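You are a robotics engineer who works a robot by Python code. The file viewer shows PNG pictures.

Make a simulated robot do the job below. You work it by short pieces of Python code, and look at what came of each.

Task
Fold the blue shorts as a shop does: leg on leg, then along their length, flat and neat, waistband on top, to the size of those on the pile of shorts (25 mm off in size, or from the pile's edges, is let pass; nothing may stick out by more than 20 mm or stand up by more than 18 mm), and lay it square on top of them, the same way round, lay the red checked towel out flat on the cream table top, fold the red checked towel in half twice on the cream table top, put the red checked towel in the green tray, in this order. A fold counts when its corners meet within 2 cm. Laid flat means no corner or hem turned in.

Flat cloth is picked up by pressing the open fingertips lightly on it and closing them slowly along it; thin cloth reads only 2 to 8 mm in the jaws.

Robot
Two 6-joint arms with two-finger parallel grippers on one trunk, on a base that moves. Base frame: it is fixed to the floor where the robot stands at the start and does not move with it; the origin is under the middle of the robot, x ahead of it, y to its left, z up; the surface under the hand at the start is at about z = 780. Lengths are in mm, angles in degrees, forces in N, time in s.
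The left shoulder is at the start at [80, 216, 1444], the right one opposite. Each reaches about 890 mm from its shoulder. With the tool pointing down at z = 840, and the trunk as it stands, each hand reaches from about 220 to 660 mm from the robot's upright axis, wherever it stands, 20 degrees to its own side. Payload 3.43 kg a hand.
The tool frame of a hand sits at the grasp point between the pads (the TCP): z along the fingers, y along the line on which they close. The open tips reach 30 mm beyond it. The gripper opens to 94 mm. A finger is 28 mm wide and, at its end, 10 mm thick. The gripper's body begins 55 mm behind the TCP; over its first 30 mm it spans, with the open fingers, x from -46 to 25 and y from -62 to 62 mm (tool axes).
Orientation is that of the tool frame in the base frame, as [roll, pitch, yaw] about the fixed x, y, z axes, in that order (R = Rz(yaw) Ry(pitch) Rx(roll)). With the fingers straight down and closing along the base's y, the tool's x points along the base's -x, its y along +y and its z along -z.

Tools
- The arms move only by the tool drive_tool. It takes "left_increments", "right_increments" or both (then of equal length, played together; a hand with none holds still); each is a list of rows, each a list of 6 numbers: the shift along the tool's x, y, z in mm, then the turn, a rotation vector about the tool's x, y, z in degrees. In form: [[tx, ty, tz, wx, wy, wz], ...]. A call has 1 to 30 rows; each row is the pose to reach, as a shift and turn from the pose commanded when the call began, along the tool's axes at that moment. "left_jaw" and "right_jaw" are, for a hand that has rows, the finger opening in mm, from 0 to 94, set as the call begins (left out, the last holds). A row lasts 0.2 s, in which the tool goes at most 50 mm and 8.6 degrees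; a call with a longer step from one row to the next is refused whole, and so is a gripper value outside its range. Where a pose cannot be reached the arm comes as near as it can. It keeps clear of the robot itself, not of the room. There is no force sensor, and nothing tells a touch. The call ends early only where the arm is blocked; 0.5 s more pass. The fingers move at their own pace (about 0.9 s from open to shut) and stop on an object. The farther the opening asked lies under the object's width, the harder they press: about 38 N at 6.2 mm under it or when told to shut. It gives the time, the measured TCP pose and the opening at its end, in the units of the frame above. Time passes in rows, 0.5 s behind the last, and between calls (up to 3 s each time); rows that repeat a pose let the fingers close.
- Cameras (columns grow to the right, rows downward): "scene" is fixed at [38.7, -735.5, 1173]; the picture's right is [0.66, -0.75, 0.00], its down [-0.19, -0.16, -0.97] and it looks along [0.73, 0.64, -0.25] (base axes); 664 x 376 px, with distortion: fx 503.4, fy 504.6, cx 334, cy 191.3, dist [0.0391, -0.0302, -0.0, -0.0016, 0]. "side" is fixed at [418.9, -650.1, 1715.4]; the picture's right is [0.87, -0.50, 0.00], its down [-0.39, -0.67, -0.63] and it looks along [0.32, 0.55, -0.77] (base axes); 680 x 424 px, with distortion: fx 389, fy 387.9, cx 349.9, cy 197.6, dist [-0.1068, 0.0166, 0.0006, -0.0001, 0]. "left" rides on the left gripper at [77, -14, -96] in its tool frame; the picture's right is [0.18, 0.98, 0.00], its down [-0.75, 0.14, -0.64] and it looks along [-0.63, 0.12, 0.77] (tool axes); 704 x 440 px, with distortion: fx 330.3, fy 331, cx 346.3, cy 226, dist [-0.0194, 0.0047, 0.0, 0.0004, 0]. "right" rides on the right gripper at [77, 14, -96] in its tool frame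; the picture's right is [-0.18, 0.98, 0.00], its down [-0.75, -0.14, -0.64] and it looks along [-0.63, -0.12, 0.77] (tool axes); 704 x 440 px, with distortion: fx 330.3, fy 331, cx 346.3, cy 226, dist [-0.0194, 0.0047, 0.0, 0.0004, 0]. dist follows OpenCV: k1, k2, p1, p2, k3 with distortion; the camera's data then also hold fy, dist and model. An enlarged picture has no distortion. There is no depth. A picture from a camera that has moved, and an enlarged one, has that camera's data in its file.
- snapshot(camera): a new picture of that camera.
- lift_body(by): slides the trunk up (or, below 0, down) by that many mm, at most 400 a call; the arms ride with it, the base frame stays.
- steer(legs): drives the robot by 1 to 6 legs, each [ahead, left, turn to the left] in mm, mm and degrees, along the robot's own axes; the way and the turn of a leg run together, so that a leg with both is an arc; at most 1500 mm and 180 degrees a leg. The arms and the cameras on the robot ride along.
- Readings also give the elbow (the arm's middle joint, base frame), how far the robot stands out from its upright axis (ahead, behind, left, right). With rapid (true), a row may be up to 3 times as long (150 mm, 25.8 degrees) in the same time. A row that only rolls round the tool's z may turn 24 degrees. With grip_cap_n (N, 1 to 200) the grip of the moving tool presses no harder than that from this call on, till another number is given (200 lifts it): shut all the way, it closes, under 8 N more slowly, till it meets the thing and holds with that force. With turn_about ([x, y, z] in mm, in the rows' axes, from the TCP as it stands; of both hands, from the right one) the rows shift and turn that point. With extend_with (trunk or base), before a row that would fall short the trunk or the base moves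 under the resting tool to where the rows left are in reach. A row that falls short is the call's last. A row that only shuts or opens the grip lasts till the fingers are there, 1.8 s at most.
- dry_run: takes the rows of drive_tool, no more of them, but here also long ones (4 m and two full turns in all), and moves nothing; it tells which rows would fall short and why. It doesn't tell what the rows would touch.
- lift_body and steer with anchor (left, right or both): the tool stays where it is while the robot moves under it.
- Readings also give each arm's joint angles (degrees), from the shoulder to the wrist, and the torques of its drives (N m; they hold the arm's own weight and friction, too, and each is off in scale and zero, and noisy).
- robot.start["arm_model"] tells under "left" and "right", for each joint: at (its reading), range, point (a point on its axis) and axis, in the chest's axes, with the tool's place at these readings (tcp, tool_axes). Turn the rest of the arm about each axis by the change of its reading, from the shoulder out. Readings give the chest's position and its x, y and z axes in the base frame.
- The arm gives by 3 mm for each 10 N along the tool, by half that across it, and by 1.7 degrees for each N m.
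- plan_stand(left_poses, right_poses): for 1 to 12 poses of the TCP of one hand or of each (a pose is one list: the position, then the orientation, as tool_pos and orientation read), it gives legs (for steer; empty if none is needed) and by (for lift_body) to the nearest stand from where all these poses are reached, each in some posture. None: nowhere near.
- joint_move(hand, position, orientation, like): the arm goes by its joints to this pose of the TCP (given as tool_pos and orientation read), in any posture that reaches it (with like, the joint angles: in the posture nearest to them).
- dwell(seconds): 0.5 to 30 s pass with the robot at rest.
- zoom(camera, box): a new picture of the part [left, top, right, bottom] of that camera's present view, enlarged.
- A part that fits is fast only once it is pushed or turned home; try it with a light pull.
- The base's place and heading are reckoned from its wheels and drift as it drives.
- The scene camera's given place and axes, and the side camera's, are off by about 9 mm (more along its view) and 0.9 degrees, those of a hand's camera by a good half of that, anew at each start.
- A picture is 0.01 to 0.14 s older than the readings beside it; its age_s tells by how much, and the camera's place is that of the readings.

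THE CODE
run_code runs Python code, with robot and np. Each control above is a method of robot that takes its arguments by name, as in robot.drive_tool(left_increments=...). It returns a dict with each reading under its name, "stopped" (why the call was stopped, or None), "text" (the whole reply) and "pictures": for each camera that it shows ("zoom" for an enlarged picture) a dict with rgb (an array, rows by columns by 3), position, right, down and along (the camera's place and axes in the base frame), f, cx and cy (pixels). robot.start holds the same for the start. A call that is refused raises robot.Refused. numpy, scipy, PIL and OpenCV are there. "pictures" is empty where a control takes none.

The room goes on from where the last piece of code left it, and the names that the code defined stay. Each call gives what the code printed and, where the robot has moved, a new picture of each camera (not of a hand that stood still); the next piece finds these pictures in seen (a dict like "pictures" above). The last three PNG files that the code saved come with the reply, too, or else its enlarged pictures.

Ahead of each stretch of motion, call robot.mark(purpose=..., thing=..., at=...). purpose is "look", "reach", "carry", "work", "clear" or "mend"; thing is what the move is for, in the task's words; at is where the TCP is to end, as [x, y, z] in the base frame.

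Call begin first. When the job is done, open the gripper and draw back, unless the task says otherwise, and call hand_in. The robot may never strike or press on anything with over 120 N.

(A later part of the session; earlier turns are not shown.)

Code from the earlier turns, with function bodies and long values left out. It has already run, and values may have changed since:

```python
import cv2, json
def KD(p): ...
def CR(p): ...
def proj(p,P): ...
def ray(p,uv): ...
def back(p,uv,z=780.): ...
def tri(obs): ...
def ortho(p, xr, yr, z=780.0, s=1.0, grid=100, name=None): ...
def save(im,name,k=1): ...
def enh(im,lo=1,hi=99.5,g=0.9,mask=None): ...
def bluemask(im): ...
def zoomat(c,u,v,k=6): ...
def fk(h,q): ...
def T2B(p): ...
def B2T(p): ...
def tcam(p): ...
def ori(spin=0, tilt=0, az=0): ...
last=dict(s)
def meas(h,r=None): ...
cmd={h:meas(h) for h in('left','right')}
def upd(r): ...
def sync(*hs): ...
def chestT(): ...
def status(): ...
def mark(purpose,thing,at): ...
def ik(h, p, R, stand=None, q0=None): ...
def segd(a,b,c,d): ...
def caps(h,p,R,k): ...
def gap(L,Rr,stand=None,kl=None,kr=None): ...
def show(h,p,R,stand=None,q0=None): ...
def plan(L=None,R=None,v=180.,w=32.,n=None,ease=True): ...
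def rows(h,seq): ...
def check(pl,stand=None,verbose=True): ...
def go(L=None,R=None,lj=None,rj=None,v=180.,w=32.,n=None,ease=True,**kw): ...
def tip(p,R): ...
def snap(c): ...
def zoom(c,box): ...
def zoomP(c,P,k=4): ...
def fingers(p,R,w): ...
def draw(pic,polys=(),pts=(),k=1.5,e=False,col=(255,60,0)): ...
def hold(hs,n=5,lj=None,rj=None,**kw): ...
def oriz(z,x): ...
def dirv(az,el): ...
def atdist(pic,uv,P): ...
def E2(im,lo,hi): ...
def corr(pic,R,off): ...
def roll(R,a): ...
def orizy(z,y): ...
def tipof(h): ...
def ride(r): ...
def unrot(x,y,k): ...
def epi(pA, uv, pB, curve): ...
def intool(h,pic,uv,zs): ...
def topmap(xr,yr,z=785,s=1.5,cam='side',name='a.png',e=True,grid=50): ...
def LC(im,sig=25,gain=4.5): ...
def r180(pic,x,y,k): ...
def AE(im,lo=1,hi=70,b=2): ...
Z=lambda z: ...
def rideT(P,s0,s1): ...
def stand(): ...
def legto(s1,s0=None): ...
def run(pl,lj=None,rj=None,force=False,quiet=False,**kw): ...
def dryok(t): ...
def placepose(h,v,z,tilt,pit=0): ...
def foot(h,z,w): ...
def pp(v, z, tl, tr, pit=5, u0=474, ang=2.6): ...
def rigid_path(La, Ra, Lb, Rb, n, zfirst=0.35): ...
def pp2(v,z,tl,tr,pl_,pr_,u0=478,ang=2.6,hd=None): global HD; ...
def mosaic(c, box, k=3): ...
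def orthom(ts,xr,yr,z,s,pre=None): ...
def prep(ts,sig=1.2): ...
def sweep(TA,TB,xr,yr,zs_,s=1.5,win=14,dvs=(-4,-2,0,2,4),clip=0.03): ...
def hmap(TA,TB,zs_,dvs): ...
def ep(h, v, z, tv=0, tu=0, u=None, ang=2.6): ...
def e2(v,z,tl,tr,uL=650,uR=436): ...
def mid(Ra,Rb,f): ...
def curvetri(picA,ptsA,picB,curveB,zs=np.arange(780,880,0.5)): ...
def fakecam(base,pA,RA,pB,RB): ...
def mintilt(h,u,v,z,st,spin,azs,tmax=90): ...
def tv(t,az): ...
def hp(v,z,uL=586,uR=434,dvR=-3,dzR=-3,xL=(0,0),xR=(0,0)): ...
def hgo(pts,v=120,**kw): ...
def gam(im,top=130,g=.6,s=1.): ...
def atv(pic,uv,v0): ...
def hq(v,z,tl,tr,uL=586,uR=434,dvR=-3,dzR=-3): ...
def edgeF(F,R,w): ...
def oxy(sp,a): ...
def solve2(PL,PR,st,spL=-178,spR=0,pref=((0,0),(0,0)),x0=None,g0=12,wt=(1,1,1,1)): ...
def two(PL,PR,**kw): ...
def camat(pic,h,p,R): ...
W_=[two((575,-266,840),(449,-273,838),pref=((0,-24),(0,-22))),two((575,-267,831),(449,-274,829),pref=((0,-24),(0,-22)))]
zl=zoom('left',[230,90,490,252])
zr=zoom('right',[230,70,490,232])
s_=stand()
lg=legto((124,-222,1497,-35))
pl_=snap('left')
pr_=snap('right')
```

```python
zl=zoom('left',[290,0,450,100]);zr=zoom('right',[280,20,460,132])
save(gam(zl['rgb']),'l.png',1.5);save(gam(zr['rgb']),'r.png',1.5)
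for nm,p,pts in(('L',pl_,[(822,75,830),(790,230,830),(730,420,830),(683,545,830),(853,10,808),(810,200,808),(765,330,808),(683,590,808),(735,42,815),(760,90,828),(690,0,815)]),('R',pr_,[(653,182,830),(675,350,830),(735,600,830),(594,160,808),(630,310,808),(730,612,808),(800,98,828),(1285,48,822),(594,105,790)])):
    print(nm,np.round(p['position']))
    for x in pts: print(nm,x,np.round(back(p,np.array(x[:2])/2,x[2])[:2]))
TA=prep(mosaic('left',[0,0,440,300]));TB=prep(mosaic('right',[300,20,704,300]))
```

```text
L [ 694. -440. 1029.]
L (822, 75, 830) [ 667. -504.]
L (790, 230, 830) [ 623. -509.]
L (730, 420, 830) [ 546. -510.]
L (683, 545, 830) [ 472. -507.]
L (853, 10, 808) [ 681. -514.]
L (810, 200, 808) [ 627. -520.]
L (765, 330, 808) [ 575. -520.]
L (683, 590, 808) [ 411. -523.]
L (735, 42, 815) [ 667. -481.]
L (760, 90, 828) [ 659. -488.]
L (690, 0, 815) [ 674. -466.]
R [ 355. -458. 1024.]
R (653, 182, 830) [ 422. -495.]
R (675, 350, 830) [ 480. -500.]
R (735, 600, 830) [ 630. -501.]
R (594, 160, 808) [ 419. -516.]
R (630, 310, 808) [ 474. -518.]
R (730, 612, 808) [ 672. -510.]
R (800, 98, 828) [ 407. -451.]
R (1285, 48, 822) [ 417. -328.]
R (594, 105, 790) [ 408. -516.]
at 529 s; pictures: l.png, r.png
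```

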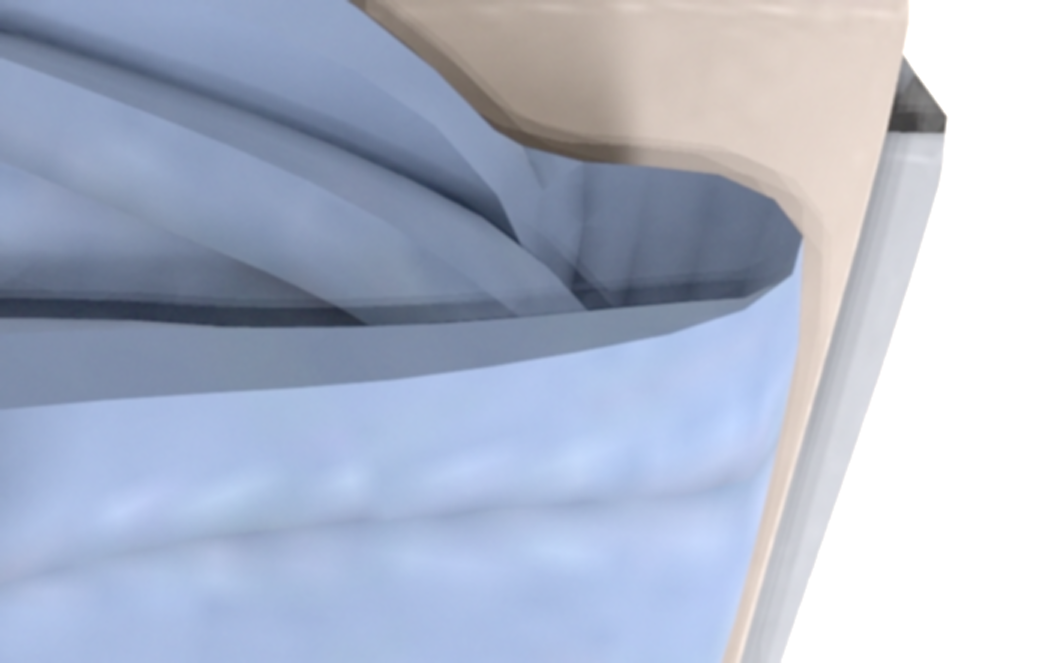

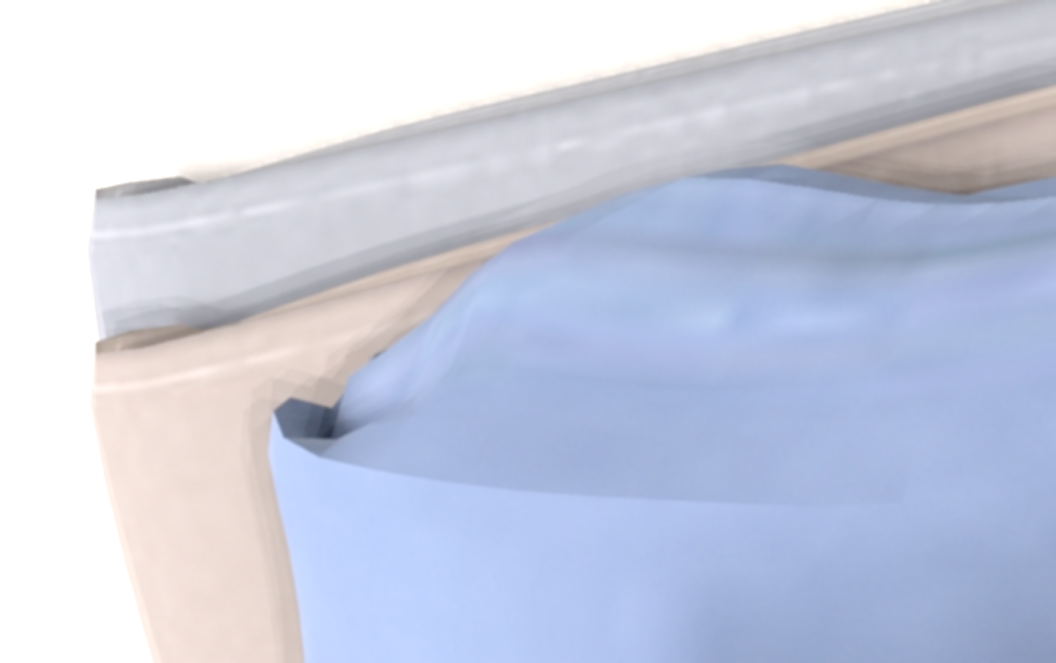

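```python
xr=(400,710);yr=(-560,-230)
hmap(TA,TB,np.arange(812,866,1.5),(-10,-8,-6,-4,-2,0,2))
a,ma=orthom(TA,xr,yr,833,1.5);b,mb=orthom(TB,xr,yr,833,1.5)
save(np.hstack([np.clip(a*2500+128,0,255),np.clip(b*2500+128,0,255)]).astype(np.uint8),'a.png',1.4)
```

```text
[0.094, 0.096, 0.098, 0.102, 0.102, 0.105, 0.124]
       -260    -280    -300    -320    -340    -360    -380    -400    -420    -440    -460    -480    -500    -520    -540
690       .       .       .       .       .       .       .       .       .       .       .       .       .       .       .
670       .       .       .       .       .       .       .       .       .       .       .       .       .       .       .
650       .       .       .       .       .       .       .       .       .       .       .       .       .       .       .
630       .       .       .       .       . 813(35) 812(37) 827(49)       .       .       .       .       .       .       .
610       .       .       .       .       . 840(39) 840(43) 839(43) 843(39)       .       .       .       .       .       .
590       . 815(39)       . 848(40) 842(37)       .       .       .       .       .       .       .       .       .       .
570       .       .       .       . 840(46) 840(35) 840(57) 840(68) 837(47)       .       .       .       .       .       .
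550       .       .       .       .       . 840(39) 840(54) 837(46) 837(41)       .       .       . 824(43)       .       .
530 825(35)       . 840(39) 837(41) 837(53)       . 839(56) 839(52) 837(43) 825(46)       .       .       .       .       .
510       .       .       . 855(42)       .       . 839(43) 839(53) 837(50) 854(39)       .       .       .       .       .
490       .       . 839(47) 837(38)       .       .       .       . 851(38) 852(58)       .       .       .       .       .
470       .       . 839(53) 813(40) 837(46) 837(41) 839(38) 846(46)       . 836(41)       .       .       .       .       .
450       .       . 836(35) 839(45) 842(50)       . 855(60) 849(40) 849(37) 839(48)       .       .       .       .       .
430       .       . 828(35) 827(44) 840(42)       .       .       .       . 816(44)       .       .       .       .       .
at 529 s; pictures: a.png
```

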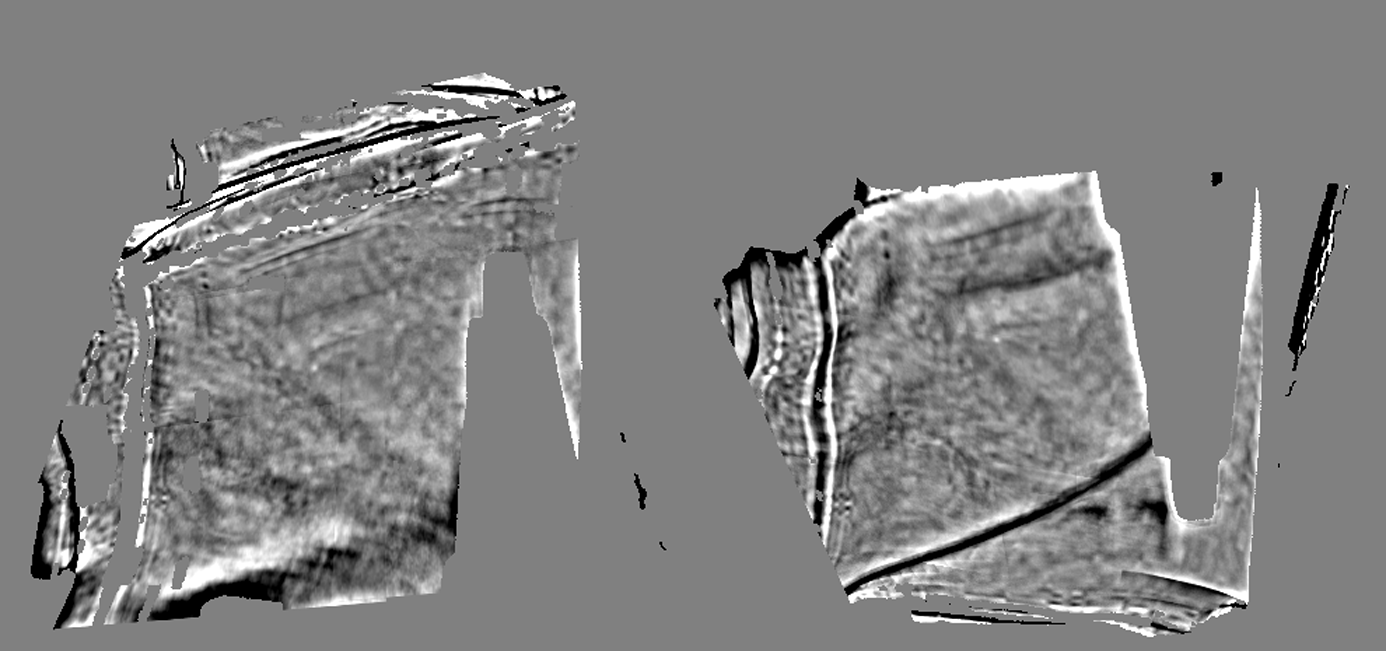

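```python
hmap(TA,TB,np.arange(818,866,1.5),(3,4.5,6,7.5,9))
```

```text
[0.131, 0.162, 0.139, 0.112, 0.101]
       -260    -280    -300    -320    -340    -360    -380    -400    -420    -440    -460    -480    -500    -520    -540
690       .       .       .       .       .       .       .       .       .       .       .       .       .       .       .
670       .       .       .       .       .       .       .       .       .       .       .       .       .       .       .
650       .       .       .       .       .       .       .       .       .       .       .       .       .       .       .
630       .       .       .       .       .       .       . 825(46)       .       .       .       .       .       .       .
610       .       .       . 836(36)       . 840(42) 840(39) 839(44) 843(40)       .       .       .       .       .       .
590       .       .       . 842(46) 842(47)       . 837(44) 837(39) 836(47) 836(41)       .       .       .       .       .
570       .       . 839(60) 839(60) 840(59) 840(42) 840(58) 839(69) 837(66) 837(49)       .       .       .       .       .
550       . 833(71) 833(60) 839(53) 839(55) 840(57) 840(61) 837(56) 836(69) 836(53)       .       .       .       .       .
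530       .       . 836(58) 839(57) 839(63) 839(66) 839(67) 839(66) 836(64) 836(71)       .       .       .       .       .
510       . 834(36) 833(56) 833(54) 837(48) 839(46) 839(64) 839(67) 837(69) 836(53)       .       .       .       .       .
490       .       . 831(84) 833(50) 837(43) 840(48) 839(40) 836(50)       . 845(50)       .       .       .       .       .
470       .       . 831(83) 831(41) 837(65) 837(57) 839(46) 840(37)       . 848(38)       .       .       .       .       .
450       .       . 831(56) 839(39) 839(50)       . 854(51) 855(55) 849(37) 848(40)       .       .       .       .       .
430       .       .       . 825(44) 839(41)       .       .       .       . 818(47)       .       .       .       .       .
at 529 s; pictures: none, as the robot has not moved
```

```python
TA=prep(mosaic('left',[20,180,380,320],k=5));TB=prep(mosaic('right',[310,10,704,230],k=4))
xr=(400,540);yr=(-520,-240);zs_=np.arange(822,866,1.)
S=sweep(TA,TB,xr,yr,zs_,win=9,dvs=(4,5.3),s=1.5);Sm=S.max(1);Zm=zs_[Sm.argmax(0)];C=Sm.max(0)
print('    '+' '.join('%7d'%v_ for v_ in range(-260,-501,-20)))
for u in range(520,409,-10):
    i=int((xr[1]-u)*1.5)
    print(u,' '.join(('%3d(%2d)'%(Zm[i,int((yr[1]-v_)*1.5)],100*C[i,int((yr[1]-v_)*1.5)]) if C[i,int((yr[1]-v_)*1.5)]>0.45 else '      .') for v_ in range(-260,-501,-20)))
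zl=zoom('left',[0,170,360,330]);zr=zoom('right',[310,0,704,200])
save(enh(zl['rgb']),'l.png',1.8);save(enh(zr['rgb']),'r.png',1.8)
```

```text
-260    -280    -300    -320    -340    -360    -380    -400    -420    -440    -460    -480    -500
520       . 837(59) 836(50) 862(52) 838(45) 839(65) 839(68) 839(69) 837(50) 836(71)       .       .       .
510       .       . 832(45)       .       . 840(46) 839(62) 839(58) 837(58) 836(60)       .       .       .
500       .       . 832(64)       .       . 841(56) 839(58)       . 837(64)       .       .       .       .
490       .       . 830(75)       .       . 840(48) 838(47) 835(46)       .       .       .       .       .
480       .       . 831(70)       . 837(59) 838(55) 838(55)       .       .       .       .       .       .
470       .       . 831(69)       . 838(67) 838(67) 838(57)       .       .       .       .       .       .
460       .       . 831(71)       . 837(48) 838(60)       .       . 861(46)       .       .       .       .
450       .       . 831(65)       . 838(45)       .       . 855(46)       . 857(64)       .       .       .
440       .       .       .       .       .       .       .       .       . 849(50)       .       .       .
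430       .       .       .       .       .       .       .       .       . 842(50)       .       .       .
420       .       .       .       .       . 829(55)       .       .       .       .       .       .       .
410       .       .       .       .       .       .       .       .       .       .       .       .       .
at 529 s; pictures: l.png, r.png
```

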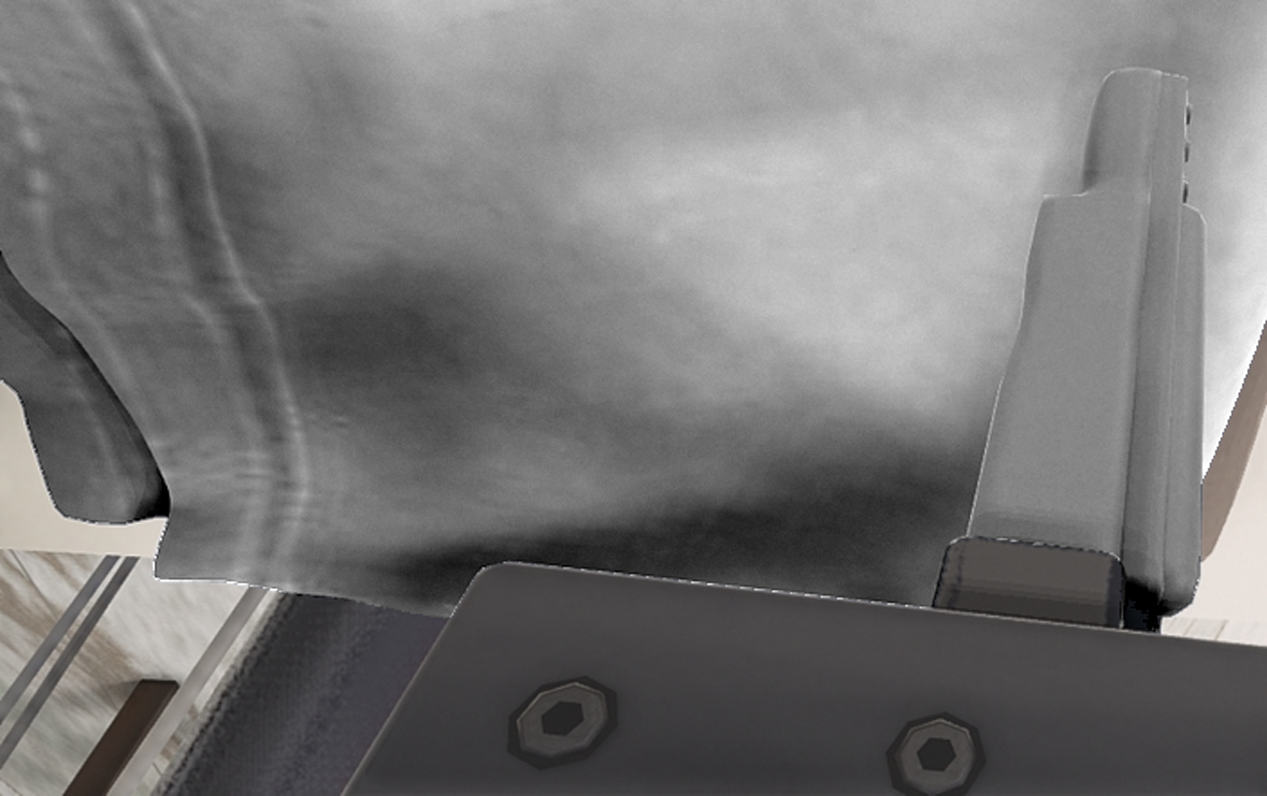

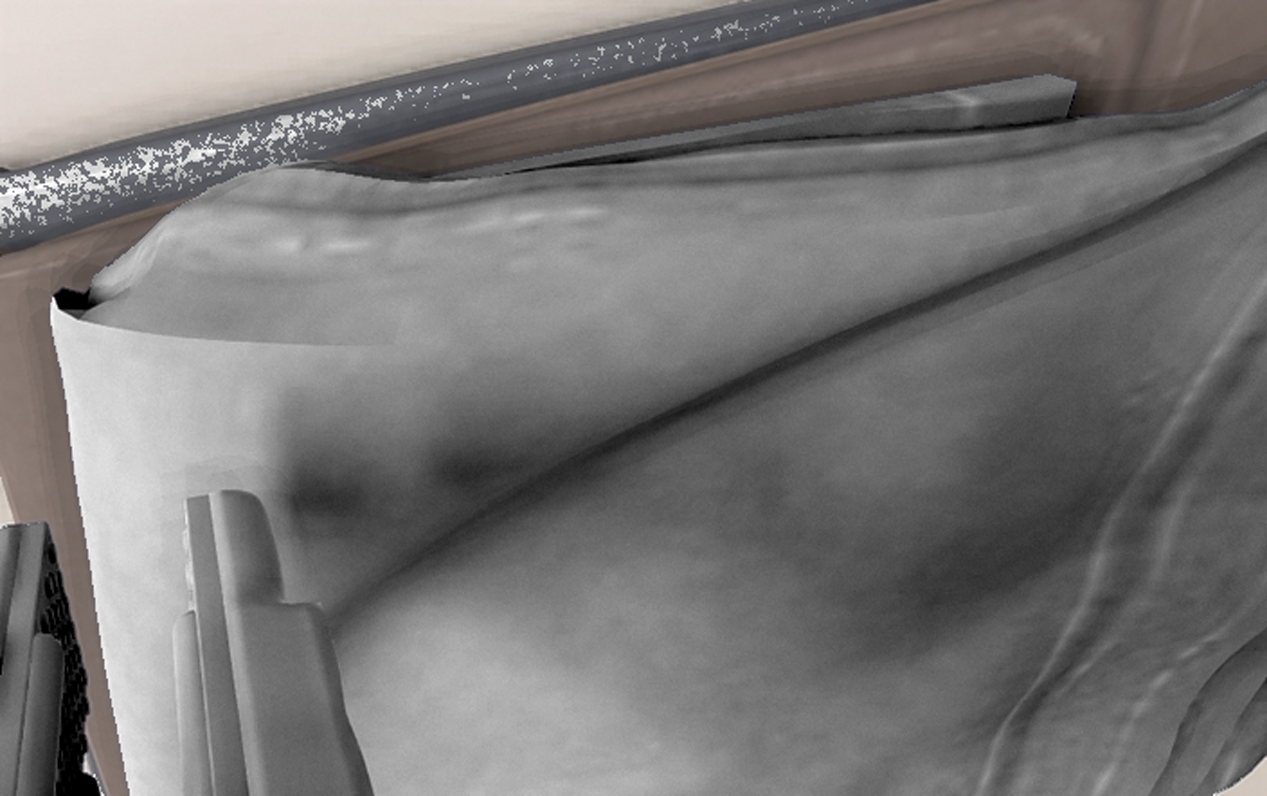

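```python
TB0=prep(mosaic('right',[310,10,704,200],k=4));TL0=prep(mosaic('left',[0,0,440,260],k=4))
mark('reach','blue shorts',[620,-535,920])
go(L=[tip([618,-535,892],oxy(-178,[0,0]))],R=[tip([440,-540,892],oxy(0,[2,0]))],v=120,rj=36,lj=36)
TB1=prep(mosaic('right',[380,0,704,200],k=4));TL1=prep(mosaic('left',[0,0,320,260],k=4))
def hm2(TA,TB,xr,yr,us,vs,zs_=np.arange(815,872,1.),win=8,dus=(-1,0,1),thr=.45):
    s=1.5;S=[]
    for z in zs_:
        a,ma=orthom(TA,xr,yr,z,s);b,mb=orthom(TB,xr,yr,z,s);a=np.clip(a,-.03,.03);b=np.clip(b,-.03,.03);row=[]
        for k in dus:
            b2=np.roll(b,k,0);m=(ma&np.roll(mb,k,0)).astype(np.float32);G=lambda x:cv2.GaussianBlur(x,(0,0),win)
            w=G(m)+1e-6;am=G(a*m)/w;bm=G(b2*m)/w
            c=(G(a*b2*m)/w-am*bm)/np.sqrt(np.maximum(G(a*a*m)/w-am*am,1e-9)*np.maximum(G(b2*b2*m)/w-bm*bm,1e-9));row.append(np.where(w>0.3,c,0))
        S.append(row)
    S=np.array(S);print([round(float(S[:,i].max(0).mean()),3) for i in range(len(dus))]);Sm=S.max(1);Zm=zs_[Sm.argmax(0)];C=Sm.max(0)
    print('    '+' '.join('%7d'%v_ for v_ in vs))
    for u in us:
        i=int((xr[1]-u)*s);print(u,' '.join(('%3d(%2d)'%(Zm[i,int((yr[1]-v_)*s)],100*C[i,int((yr[1]-v_)*s)]) if C[i,int((yr[1]-v_)*s)]>thr else '      .') for v_ in vs))
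hm2(TB0,TB1,(395,540),(-520,-300),range(520,409,-10),range(-340,-501,-20),dus=(-2,-1,0,1,2))
```

```text
left rows 4 margin 28 (j6 row 0) Dmax 651 elbow zmin 1170 dq 9 q end [ -20.   33.    0.   48.    0.  -81. -123.]
right rows 4 margin 21 (j6 row 0) Dmax 530 elbow zmin 1135 dq 4 q end [-21.   4.   0.  91.   0. -93. -14.]
arm gap 52 row 0
left [ 618.8 -534.2  922.3] err [0.8 0.8 0.3] ang 0.2 w 36.2 q [-20.2, 33.9, 0.0, 46.6, 0.0, -80.6, -122.5]
right [ 438.4 -538.6  921.2] err [-0.6  1.4 -0.8] ang 0.2 w 36.3 q [-20.7, 3.7, 0.0, 90.9, 0.3, -92.6, -14.4]
chest [ 122.9 -223.1 1497.2] hdg -35.1 t 530.6 stopped None
[0.173, 0.188, 0.211, 0.249, 0.298]
       -340    -360    -380    -400    -420    -440    -460    -480    -500
520 839(56) 836(59)       .       .       .       .       .       .       .
510 838(48) 838(54) 836(55) 836(63) 835(52)       .       .       .       .
500 839(48) 839(51) 837(56) 834(57) 837(60)       .       .       .       .
490       .       . 836(49) 834(56)       . 850(65)       .       .       .
480 837(49) 836(57) 835(55)       . 846(52) 854(73)       .       .       .
470       . 836(47) 839(49) 844(50) 851(75) 862(70)       .       .       .
460 835(49) 840(46) 846(78) 849(85) 860(72) 865(55)       .       .       .
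450       . 845(67) 849(89) 863(87)       . 815(64) 817(66)       .       .
440       . 850(80) 857(85) 864(73)       . 830(68) 819(88) 824(76)       .
430       . 816(64) 868(70) 857(59)       . 858(60) 842(90) 848(78)       .
420       . 819(90) 829(70) 823(79) 849(73) 846(71) 841(76) 848(64)       .
410       .       .       . 868(62) 853(61) 839(71) 838(82) 847(46)       .
at 531 s; pictures: scene, right, left, side, 940_zoom.png, 941_zoom.png, 942_zoom.png
```

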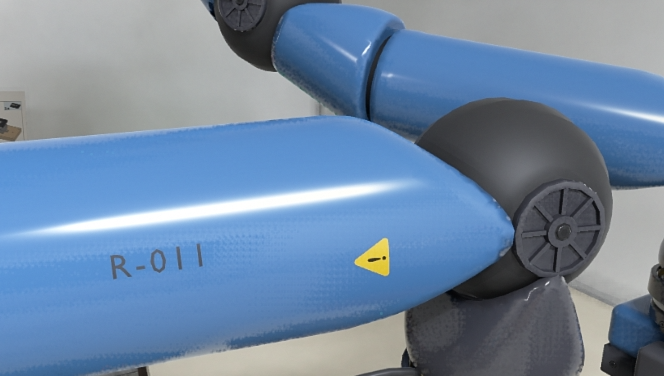

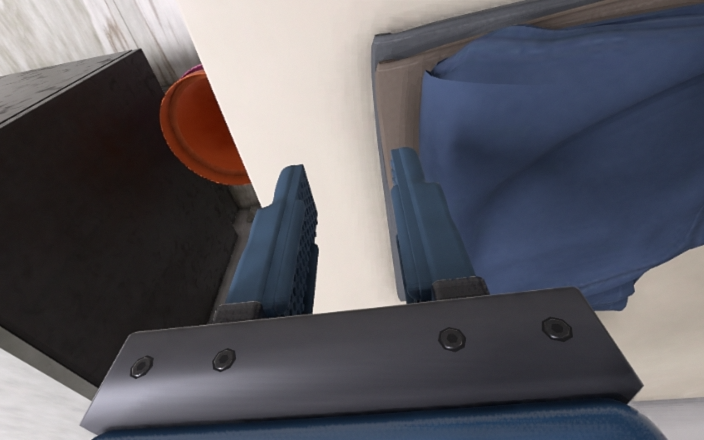

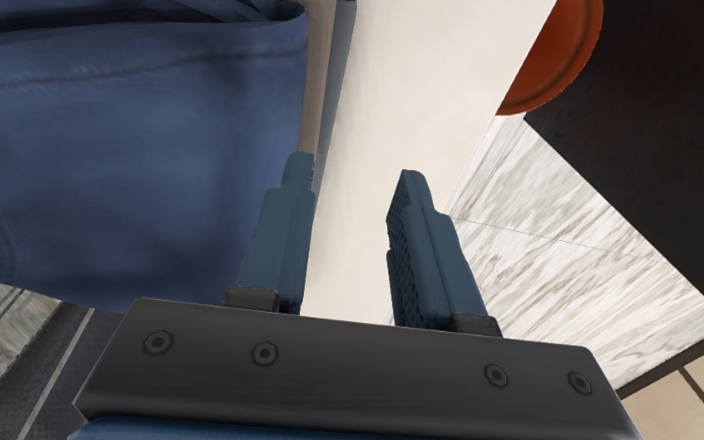

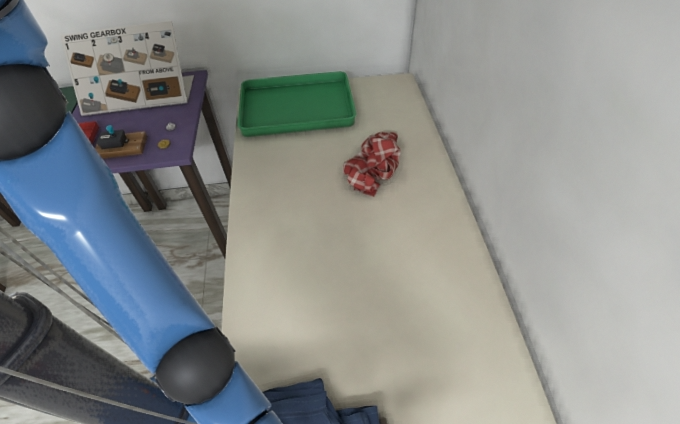

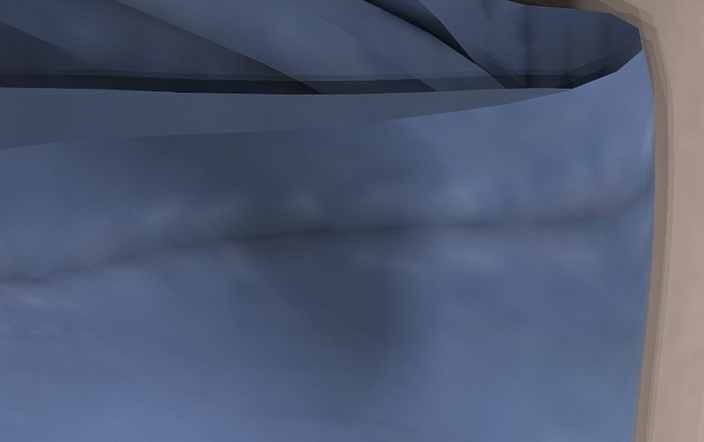

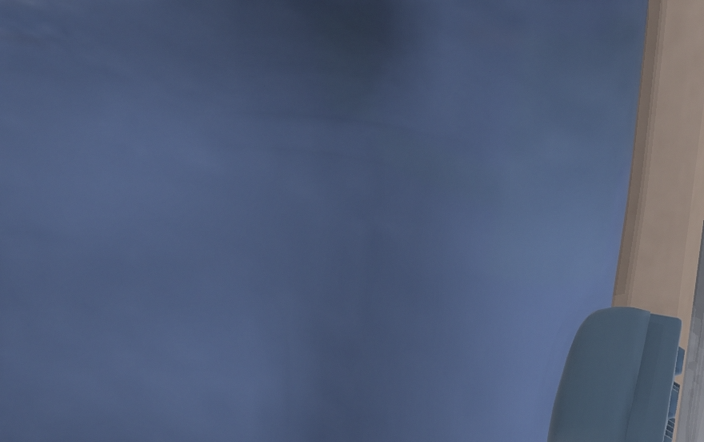

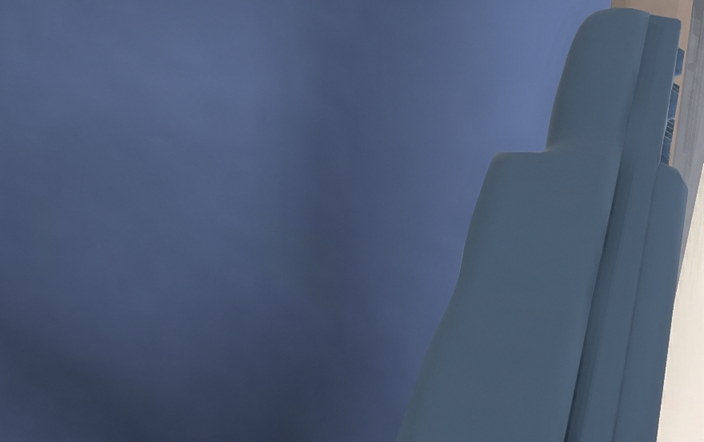

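```python
hm2(TB0,TB1,(395,540),(-520,-300),range(520,409,-10),range(-340,-501,-20),dus=(1,2,3,4,5),zs_=np.arange(815,885,1.),win=7)
hm2(TB0,TB1,(395,540),(-520,-300),range(500,409,-10),range(-360,-501,-15),dus=(3,),zs_=np.arange(815,885,1.),win=10,thr=.3)
zr=zoom('right',[360,0,704,215]);save(enh(zr['rgb']),'r.png',1.9)
```

```text
[0.255, 0.305, 0.33, 0.294, 0.243]
       -340    -360    -380    -400    -420    -440    -460    -480    -500
520 838(58) 836(65)       .       .       .       .       .       .       .
510 838(60) 838(65) 837(66) 836(70) 834(46) 834(54)       .       .       .
500 839(53) 840(56) 837(64) 834(57) 836(67) 841(68)       .       .       .
490       .       . 839(53) 833(60)       . 846(78)       .       .       .
480 837(53) 836(62) 835(59) 833(57) 842(64) 854(75)       .       .       .
470       . 836(55) 835(72) 838(74) 850(78) 857(68)       .       .       .
460 835(62) 835(70) 837(89) 849(86) 853(55)       .       .       .       .
450 832(65) 837(86) 849(90) 854(84) 823(47)       .       .       .       .
440       . 850(81) 854(85) 854(58)       . 858(60) 837(60)       .       .
430       . 816(63) 854(61) 856(67) 858(59) 858(80) 842(92) 848(80)       .
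420       . 818(93) 849(80) 823(83) 850(88) 847(79) 858(85) 853(70)       .
410       .       .       . 855(76) 851(88) 842(83) 843(91)       .       .
[0.322]
       -360    -375    -390    -405    -420    -435    -450    -465    -480    -495
500 839(56) 837(62) 835(57) 834(61) 837(55) 842(44)       .       .       .       .
490 839(46) 837(54) 834(52) 835(54) 844(40) 848(62) 851(72)       .       .       .
480 836(54) 836(57) 836(40) 838(50) 846(56) 851(71) 853(65)       .       . 847(32)
470 836(58) 838(64) 842(64) 844(66) 848(65) 852(67) 857(35)       .       .       .
460 839(61) 843(76) 845(85) 847(75) 850(42) 855(39)       .       .       . 833(41)
450 844(77) 845(85) 846(82) 849(63) 823(37)       .       .       .       . 832(64)
440 847(77) 847(76) 849(58) 853(49) 823(37) 858(42) 858(44) 856(33)       . 835(76)
430 846(54) 851(59) 854(54) 854(62) 855(54) 858(70) 858(80) 857(85) 853(67) 835(59)
420 831(65) 847(72) 847(81) 848(84) 850(86) 847(78) 858(66) 857(79) 853(63)       .
410       .       . 849(85) 848(92) 848(91) 846(82) 843(86) 842(85) 844(51)       .
at 531 s; pictures: r.png
```

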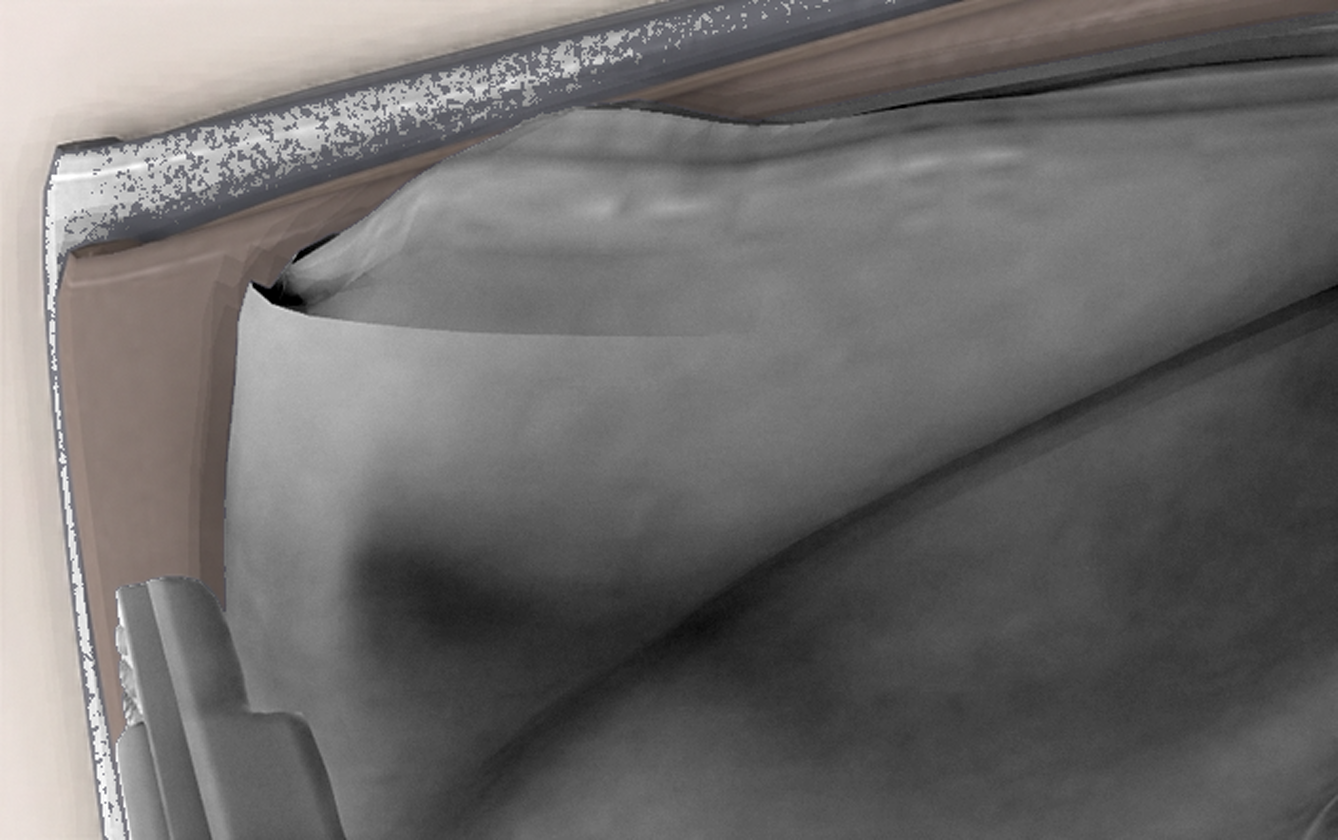

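```python
RR=oxy(0,[0,36])
tg=edgeF([540,-509,816],RR,44);show('right',*tg,None,last['right_joint angles'])
Lp=tip([672,-340,900],oxy(-178,[0,0]));show('left',*Lp,None,last['left_joint angles']);print(gap(Lp,tg))
mark('mend','blue shorts',tg[0])
go(L=[tip([650,-440,905],oxy(-178,[0,0])),Lp,Lp],R=[edgeF([480,-550,868],oxy(0,[0,16]),44),edgeF([535,-535,840],RR,44),edgeF([540,-512,817],RR,44)],rj=44,v=130,w=30)
zr=zoom('right',[230,60,520,240]);save(gam(zr['rgb']),'r.png',1.5)
```

```text
right [ 540. -509.  853.] q [-14.  36.   0.  23.  34. -77. -34.] margin 21(j4) D 699 elbow z 1226 NO
left [ 672. -340.  930.] q [   1.   13.    0.   81.    0.  -93. -143.] margin 22(j6) D 568 elbow z 1153 OK
118.77919821574221
left rows 11 margin 22 (j6 row 8) Dmax 646 elbow zmin 1153 dq 6 q end [   1.   13.    0.   81.    0.  -93. -143.]
right rows 11 margin 21 (j4 row 8) Dmax 700 elbow zmin 1139 dq 14 q end [-14.  36.   0.  23.  34. -77. -35.]
arm gap 63 row 0
Traceback (most recent call last):
  File "code263", line 5, in <module>
    go(L=[tip([650,-440,905],oxy(-178,[0,0])),Lp,Lp],R=[edgeF([480,-550,868],oxy(0,[0,16]),44),edgeF([535,-535,840],RR,44),edgeF([540,-512,817],RR,44)],rj=44,v=130,w=30)
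    ~~^^^^^^^^^^^^^^^^^^^^^^^^^^^^^^^^^^^^^^^^^^^^^^^^^^^^^^^^^^^^^^^^^^^^^^^^^^^^^^^^^^^^^^^^^^^^^^^^^^^^^^^^^^^^^^^^^^^^^^^^^^^^^^^^^^^^^^^^^^^^^^^^^^^^^^^^^^^^^^^^^^^
  File "code10", line 106, in go
    return run(plan(L,R,v,w,n,ease),lj,rj,**kw)
  File "code121", line 3, in run
    if not ok and not force: raise RuntimeError('plan fails check')
                             ^^^^^^^^^^^^^^^^^^^^^^^^^^^^^^^^^^^^^^
RuntimeError: plan fails check
at 531 s; pictures: none, as the robot has not moved
```

```python
ride(robot.lift_body(by=-35));sync()
go(L=[tip([630,-500,895],oxy(-178,[0,0])),tip([665,-380,900],oxy(-178,[0,0])),Lp],R=[edgeF([480,-556,850],oxy(0,[0,16]),44),edgeF([535,-538,834],RR,44),edgeF([540,-512,817],RR,44)],rj=44,v=130,w=30)
zr=zoom('right',[230,60,520,240]);save(gam(zr['rgb']),'r.png',1.5)
```

```text
left rows 11 margin 15 (j6 row 10) Dmax 646 elbow zmin 1119 dq 7 q end [   1.   13.    0.   86.   -0. -100. -143.]
right rows 11 margin 20 (j6 row 2) Dmax 678 elbow zmin 1106 dq 9 q end [-14.  36.   0.  27.  34. -81. -32.]
arm gap 57 row 0
left [ 673.5 -340.1  928.9] err [ 1.5 -0.1 -1.1] ang 0.2 w 36.2 q [0.6, 13.4, 0.0, 86.2, 0.1, -99.6, -143.7]
right [ 539.7 -510.8  853. ] err [-0.3  1.  -1.2] ang 0.5 w 44.1 q [-13.7, 35.7, 0.0, 28.7, 33.5, -81.3, -32.2]
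chest [ 122.3 -222.2 1461.3] hdg -35.1 t 534.4 stopped None
at 534 s; pictures: scene, right, left, side, r.png
```

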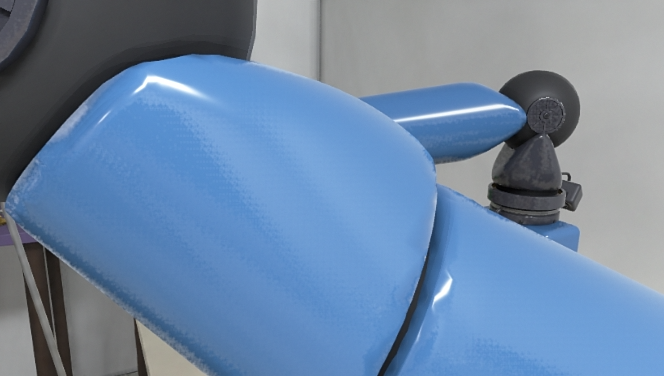

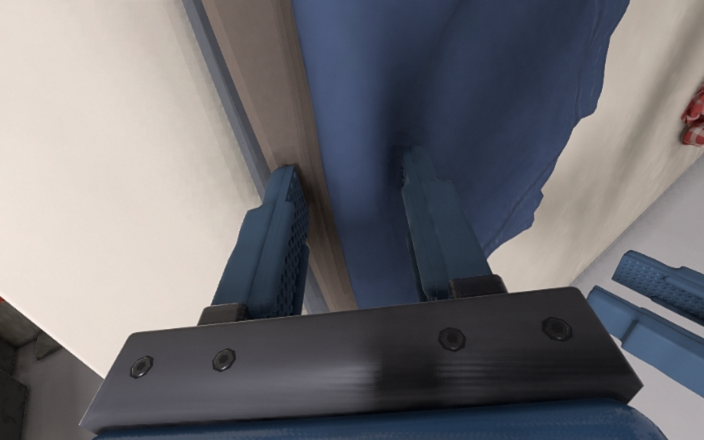

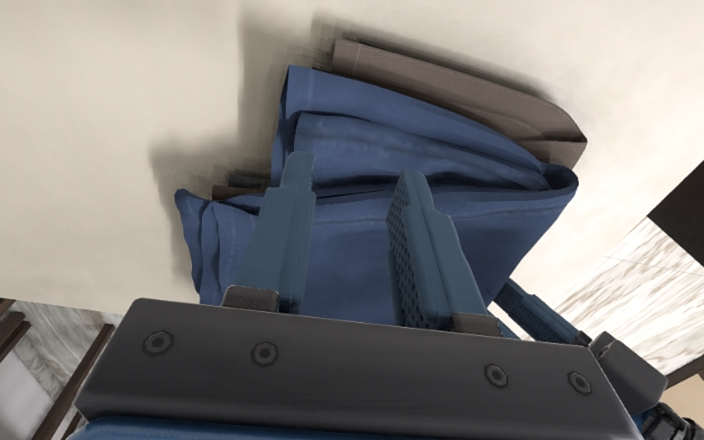

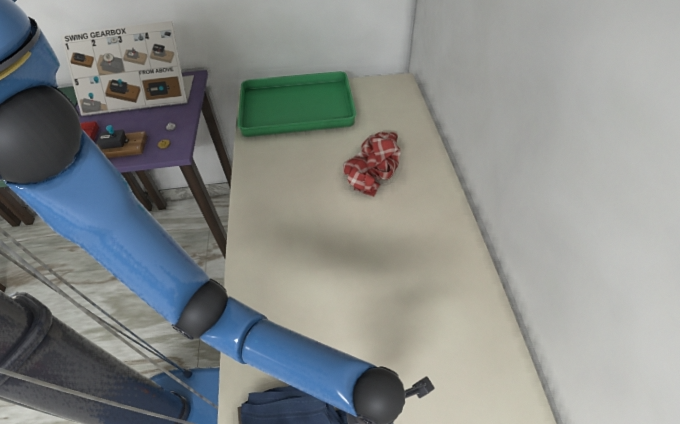

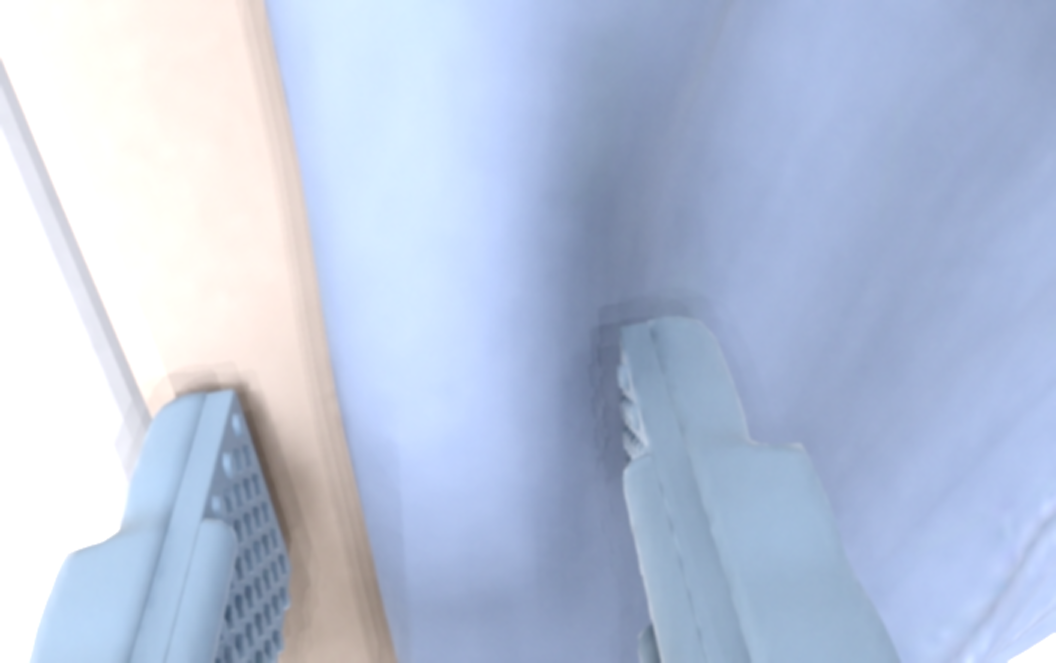

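```python
go(R=[edgeF([540,-499,817.5],RR,44)],v=40,quiet=True)
hold(['right'],5,rj=0,grip_cap_n=8);status()
zr=zoom('right',[230,60,520,240]);save(gam(zr['rgb']),'r.png',1.2)
zl=zoom('left',[440,100,640,340]);save(gam(zl['rgb']),'l.png',1.5)
topmap((380,760),(-380,-200),825,3,name='t.png',grid=25)
```

```text
left [ 673.5 -340.1  928.9] err [ 1.5 -0.1 -1.1] ang 0.2 w 36.2 q [0.6, 13.5, 0.0, 86.1, 0.0, -99.6, -143.7]
right [ 539.  -498.3  854. ] err [-1.   0.6 -0.7] ang 0.5 w 15.7 q [-15.0, 33.7, 0.0, 32.8, 33.7, -82.4, -29.9]
chest [ 122.2 -221.7 1461.3] hdg -35.1 t 538.7 stopped None
at 539 s; pictures: scene, right, side, r.png, l.png, t.png
```

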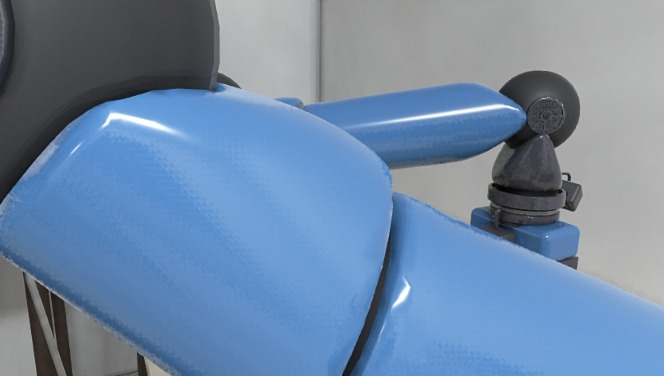

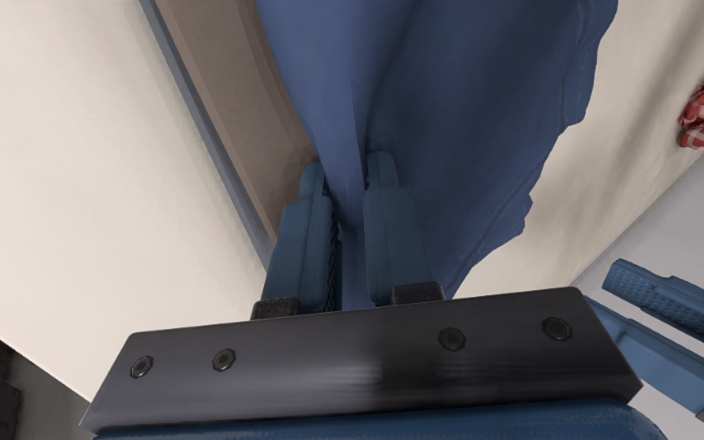

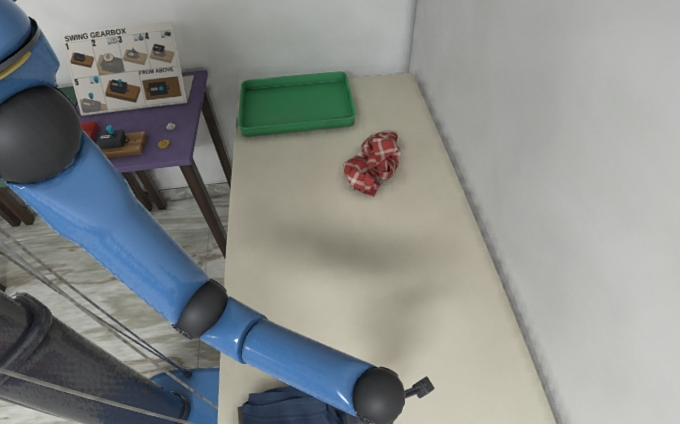

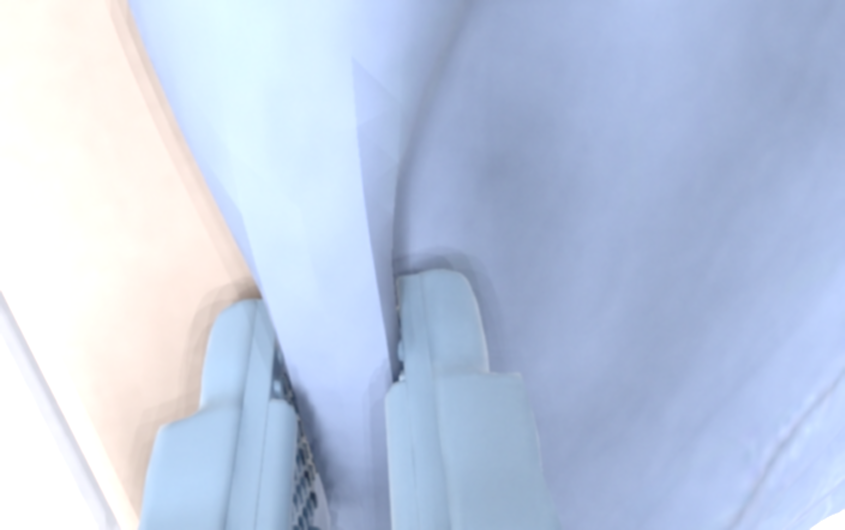

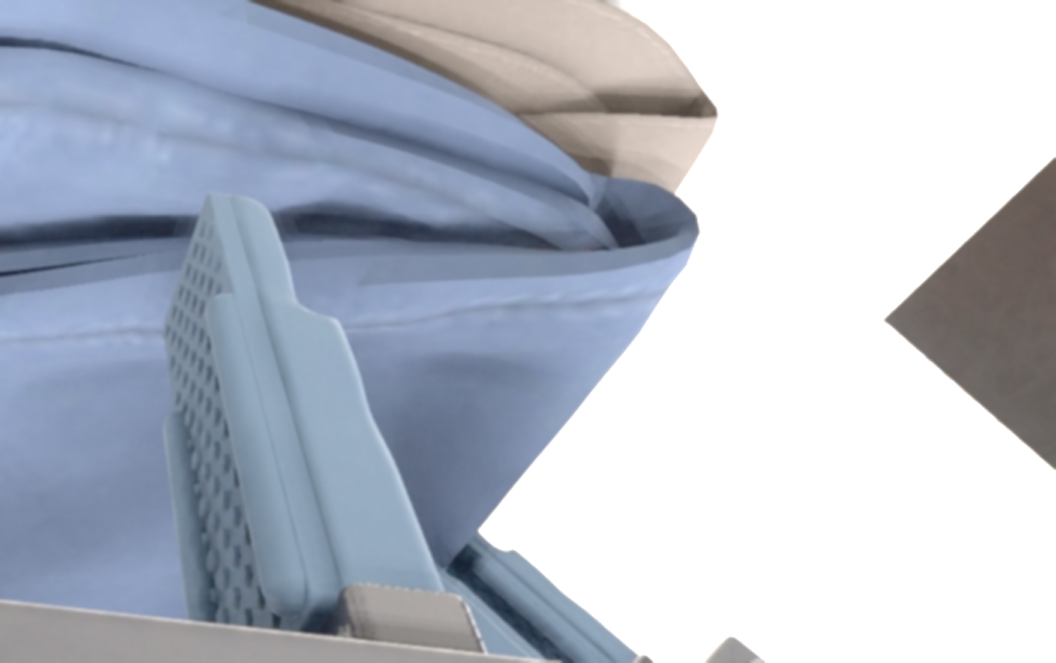

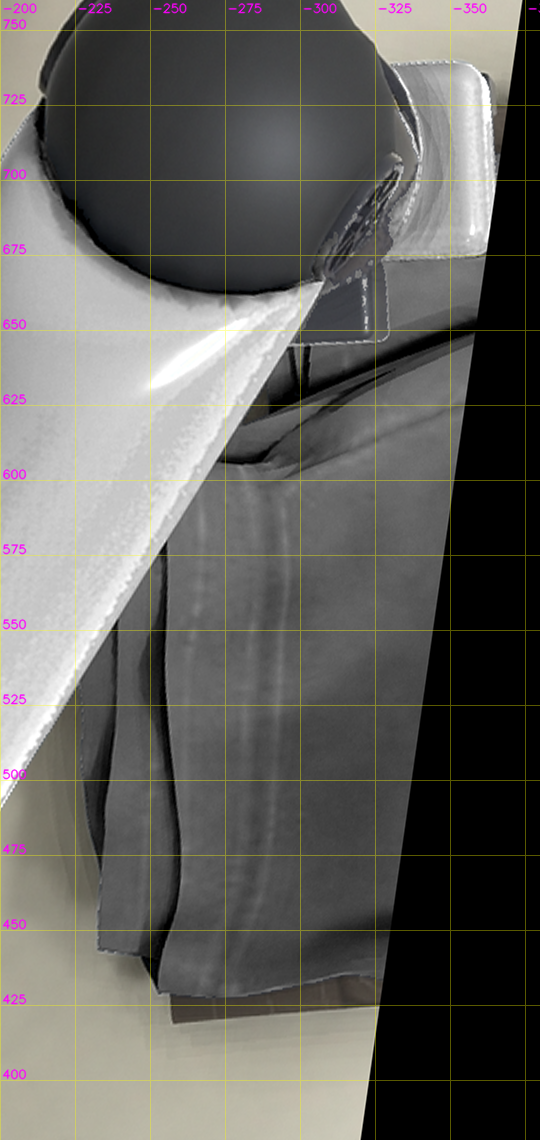

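```python
p_,R_=cmd['right'];mark('carry','blue shorts',p_+[1,-19,0])
go(R=[(p_+[1,-19,0],R_)],v=35)
topmap((380,760),(-380,-200),825,3,name='t.png',grid=25)
zl=zoom('left',[150,10,640,316]);save(gam(zl['rgb']),'l.png',2)
```

```text
right rows 4 margin 25 (j4 row 3) Dmax 679 elbow zmin 1182 dq 2 q end [-13.  37.   0.  27.  33. -81. -33.]
arm gap 114 row 0
left [ 673.7 -339.9  928.9] err [ 1.7  0.1 -1.1] ang 0.2 w 36.2 q [0.6, 13.5, 0.0, 86.1, 0.0, -99.5, -143.7]
right [ 541.3 -516.2  854.4] err [ 0.3  1.6 -0.3] ang 0.5 w 15.7 q [-13.1, 37.4, 0.0, 25.7, 33.5, -80.5, -33.3]
chest [ 122.4 -221.8 1461.2] hdg -35.1 t 539.8 stopped None
at 540 s; pictures: scene, right, side, t.png, l.png
```

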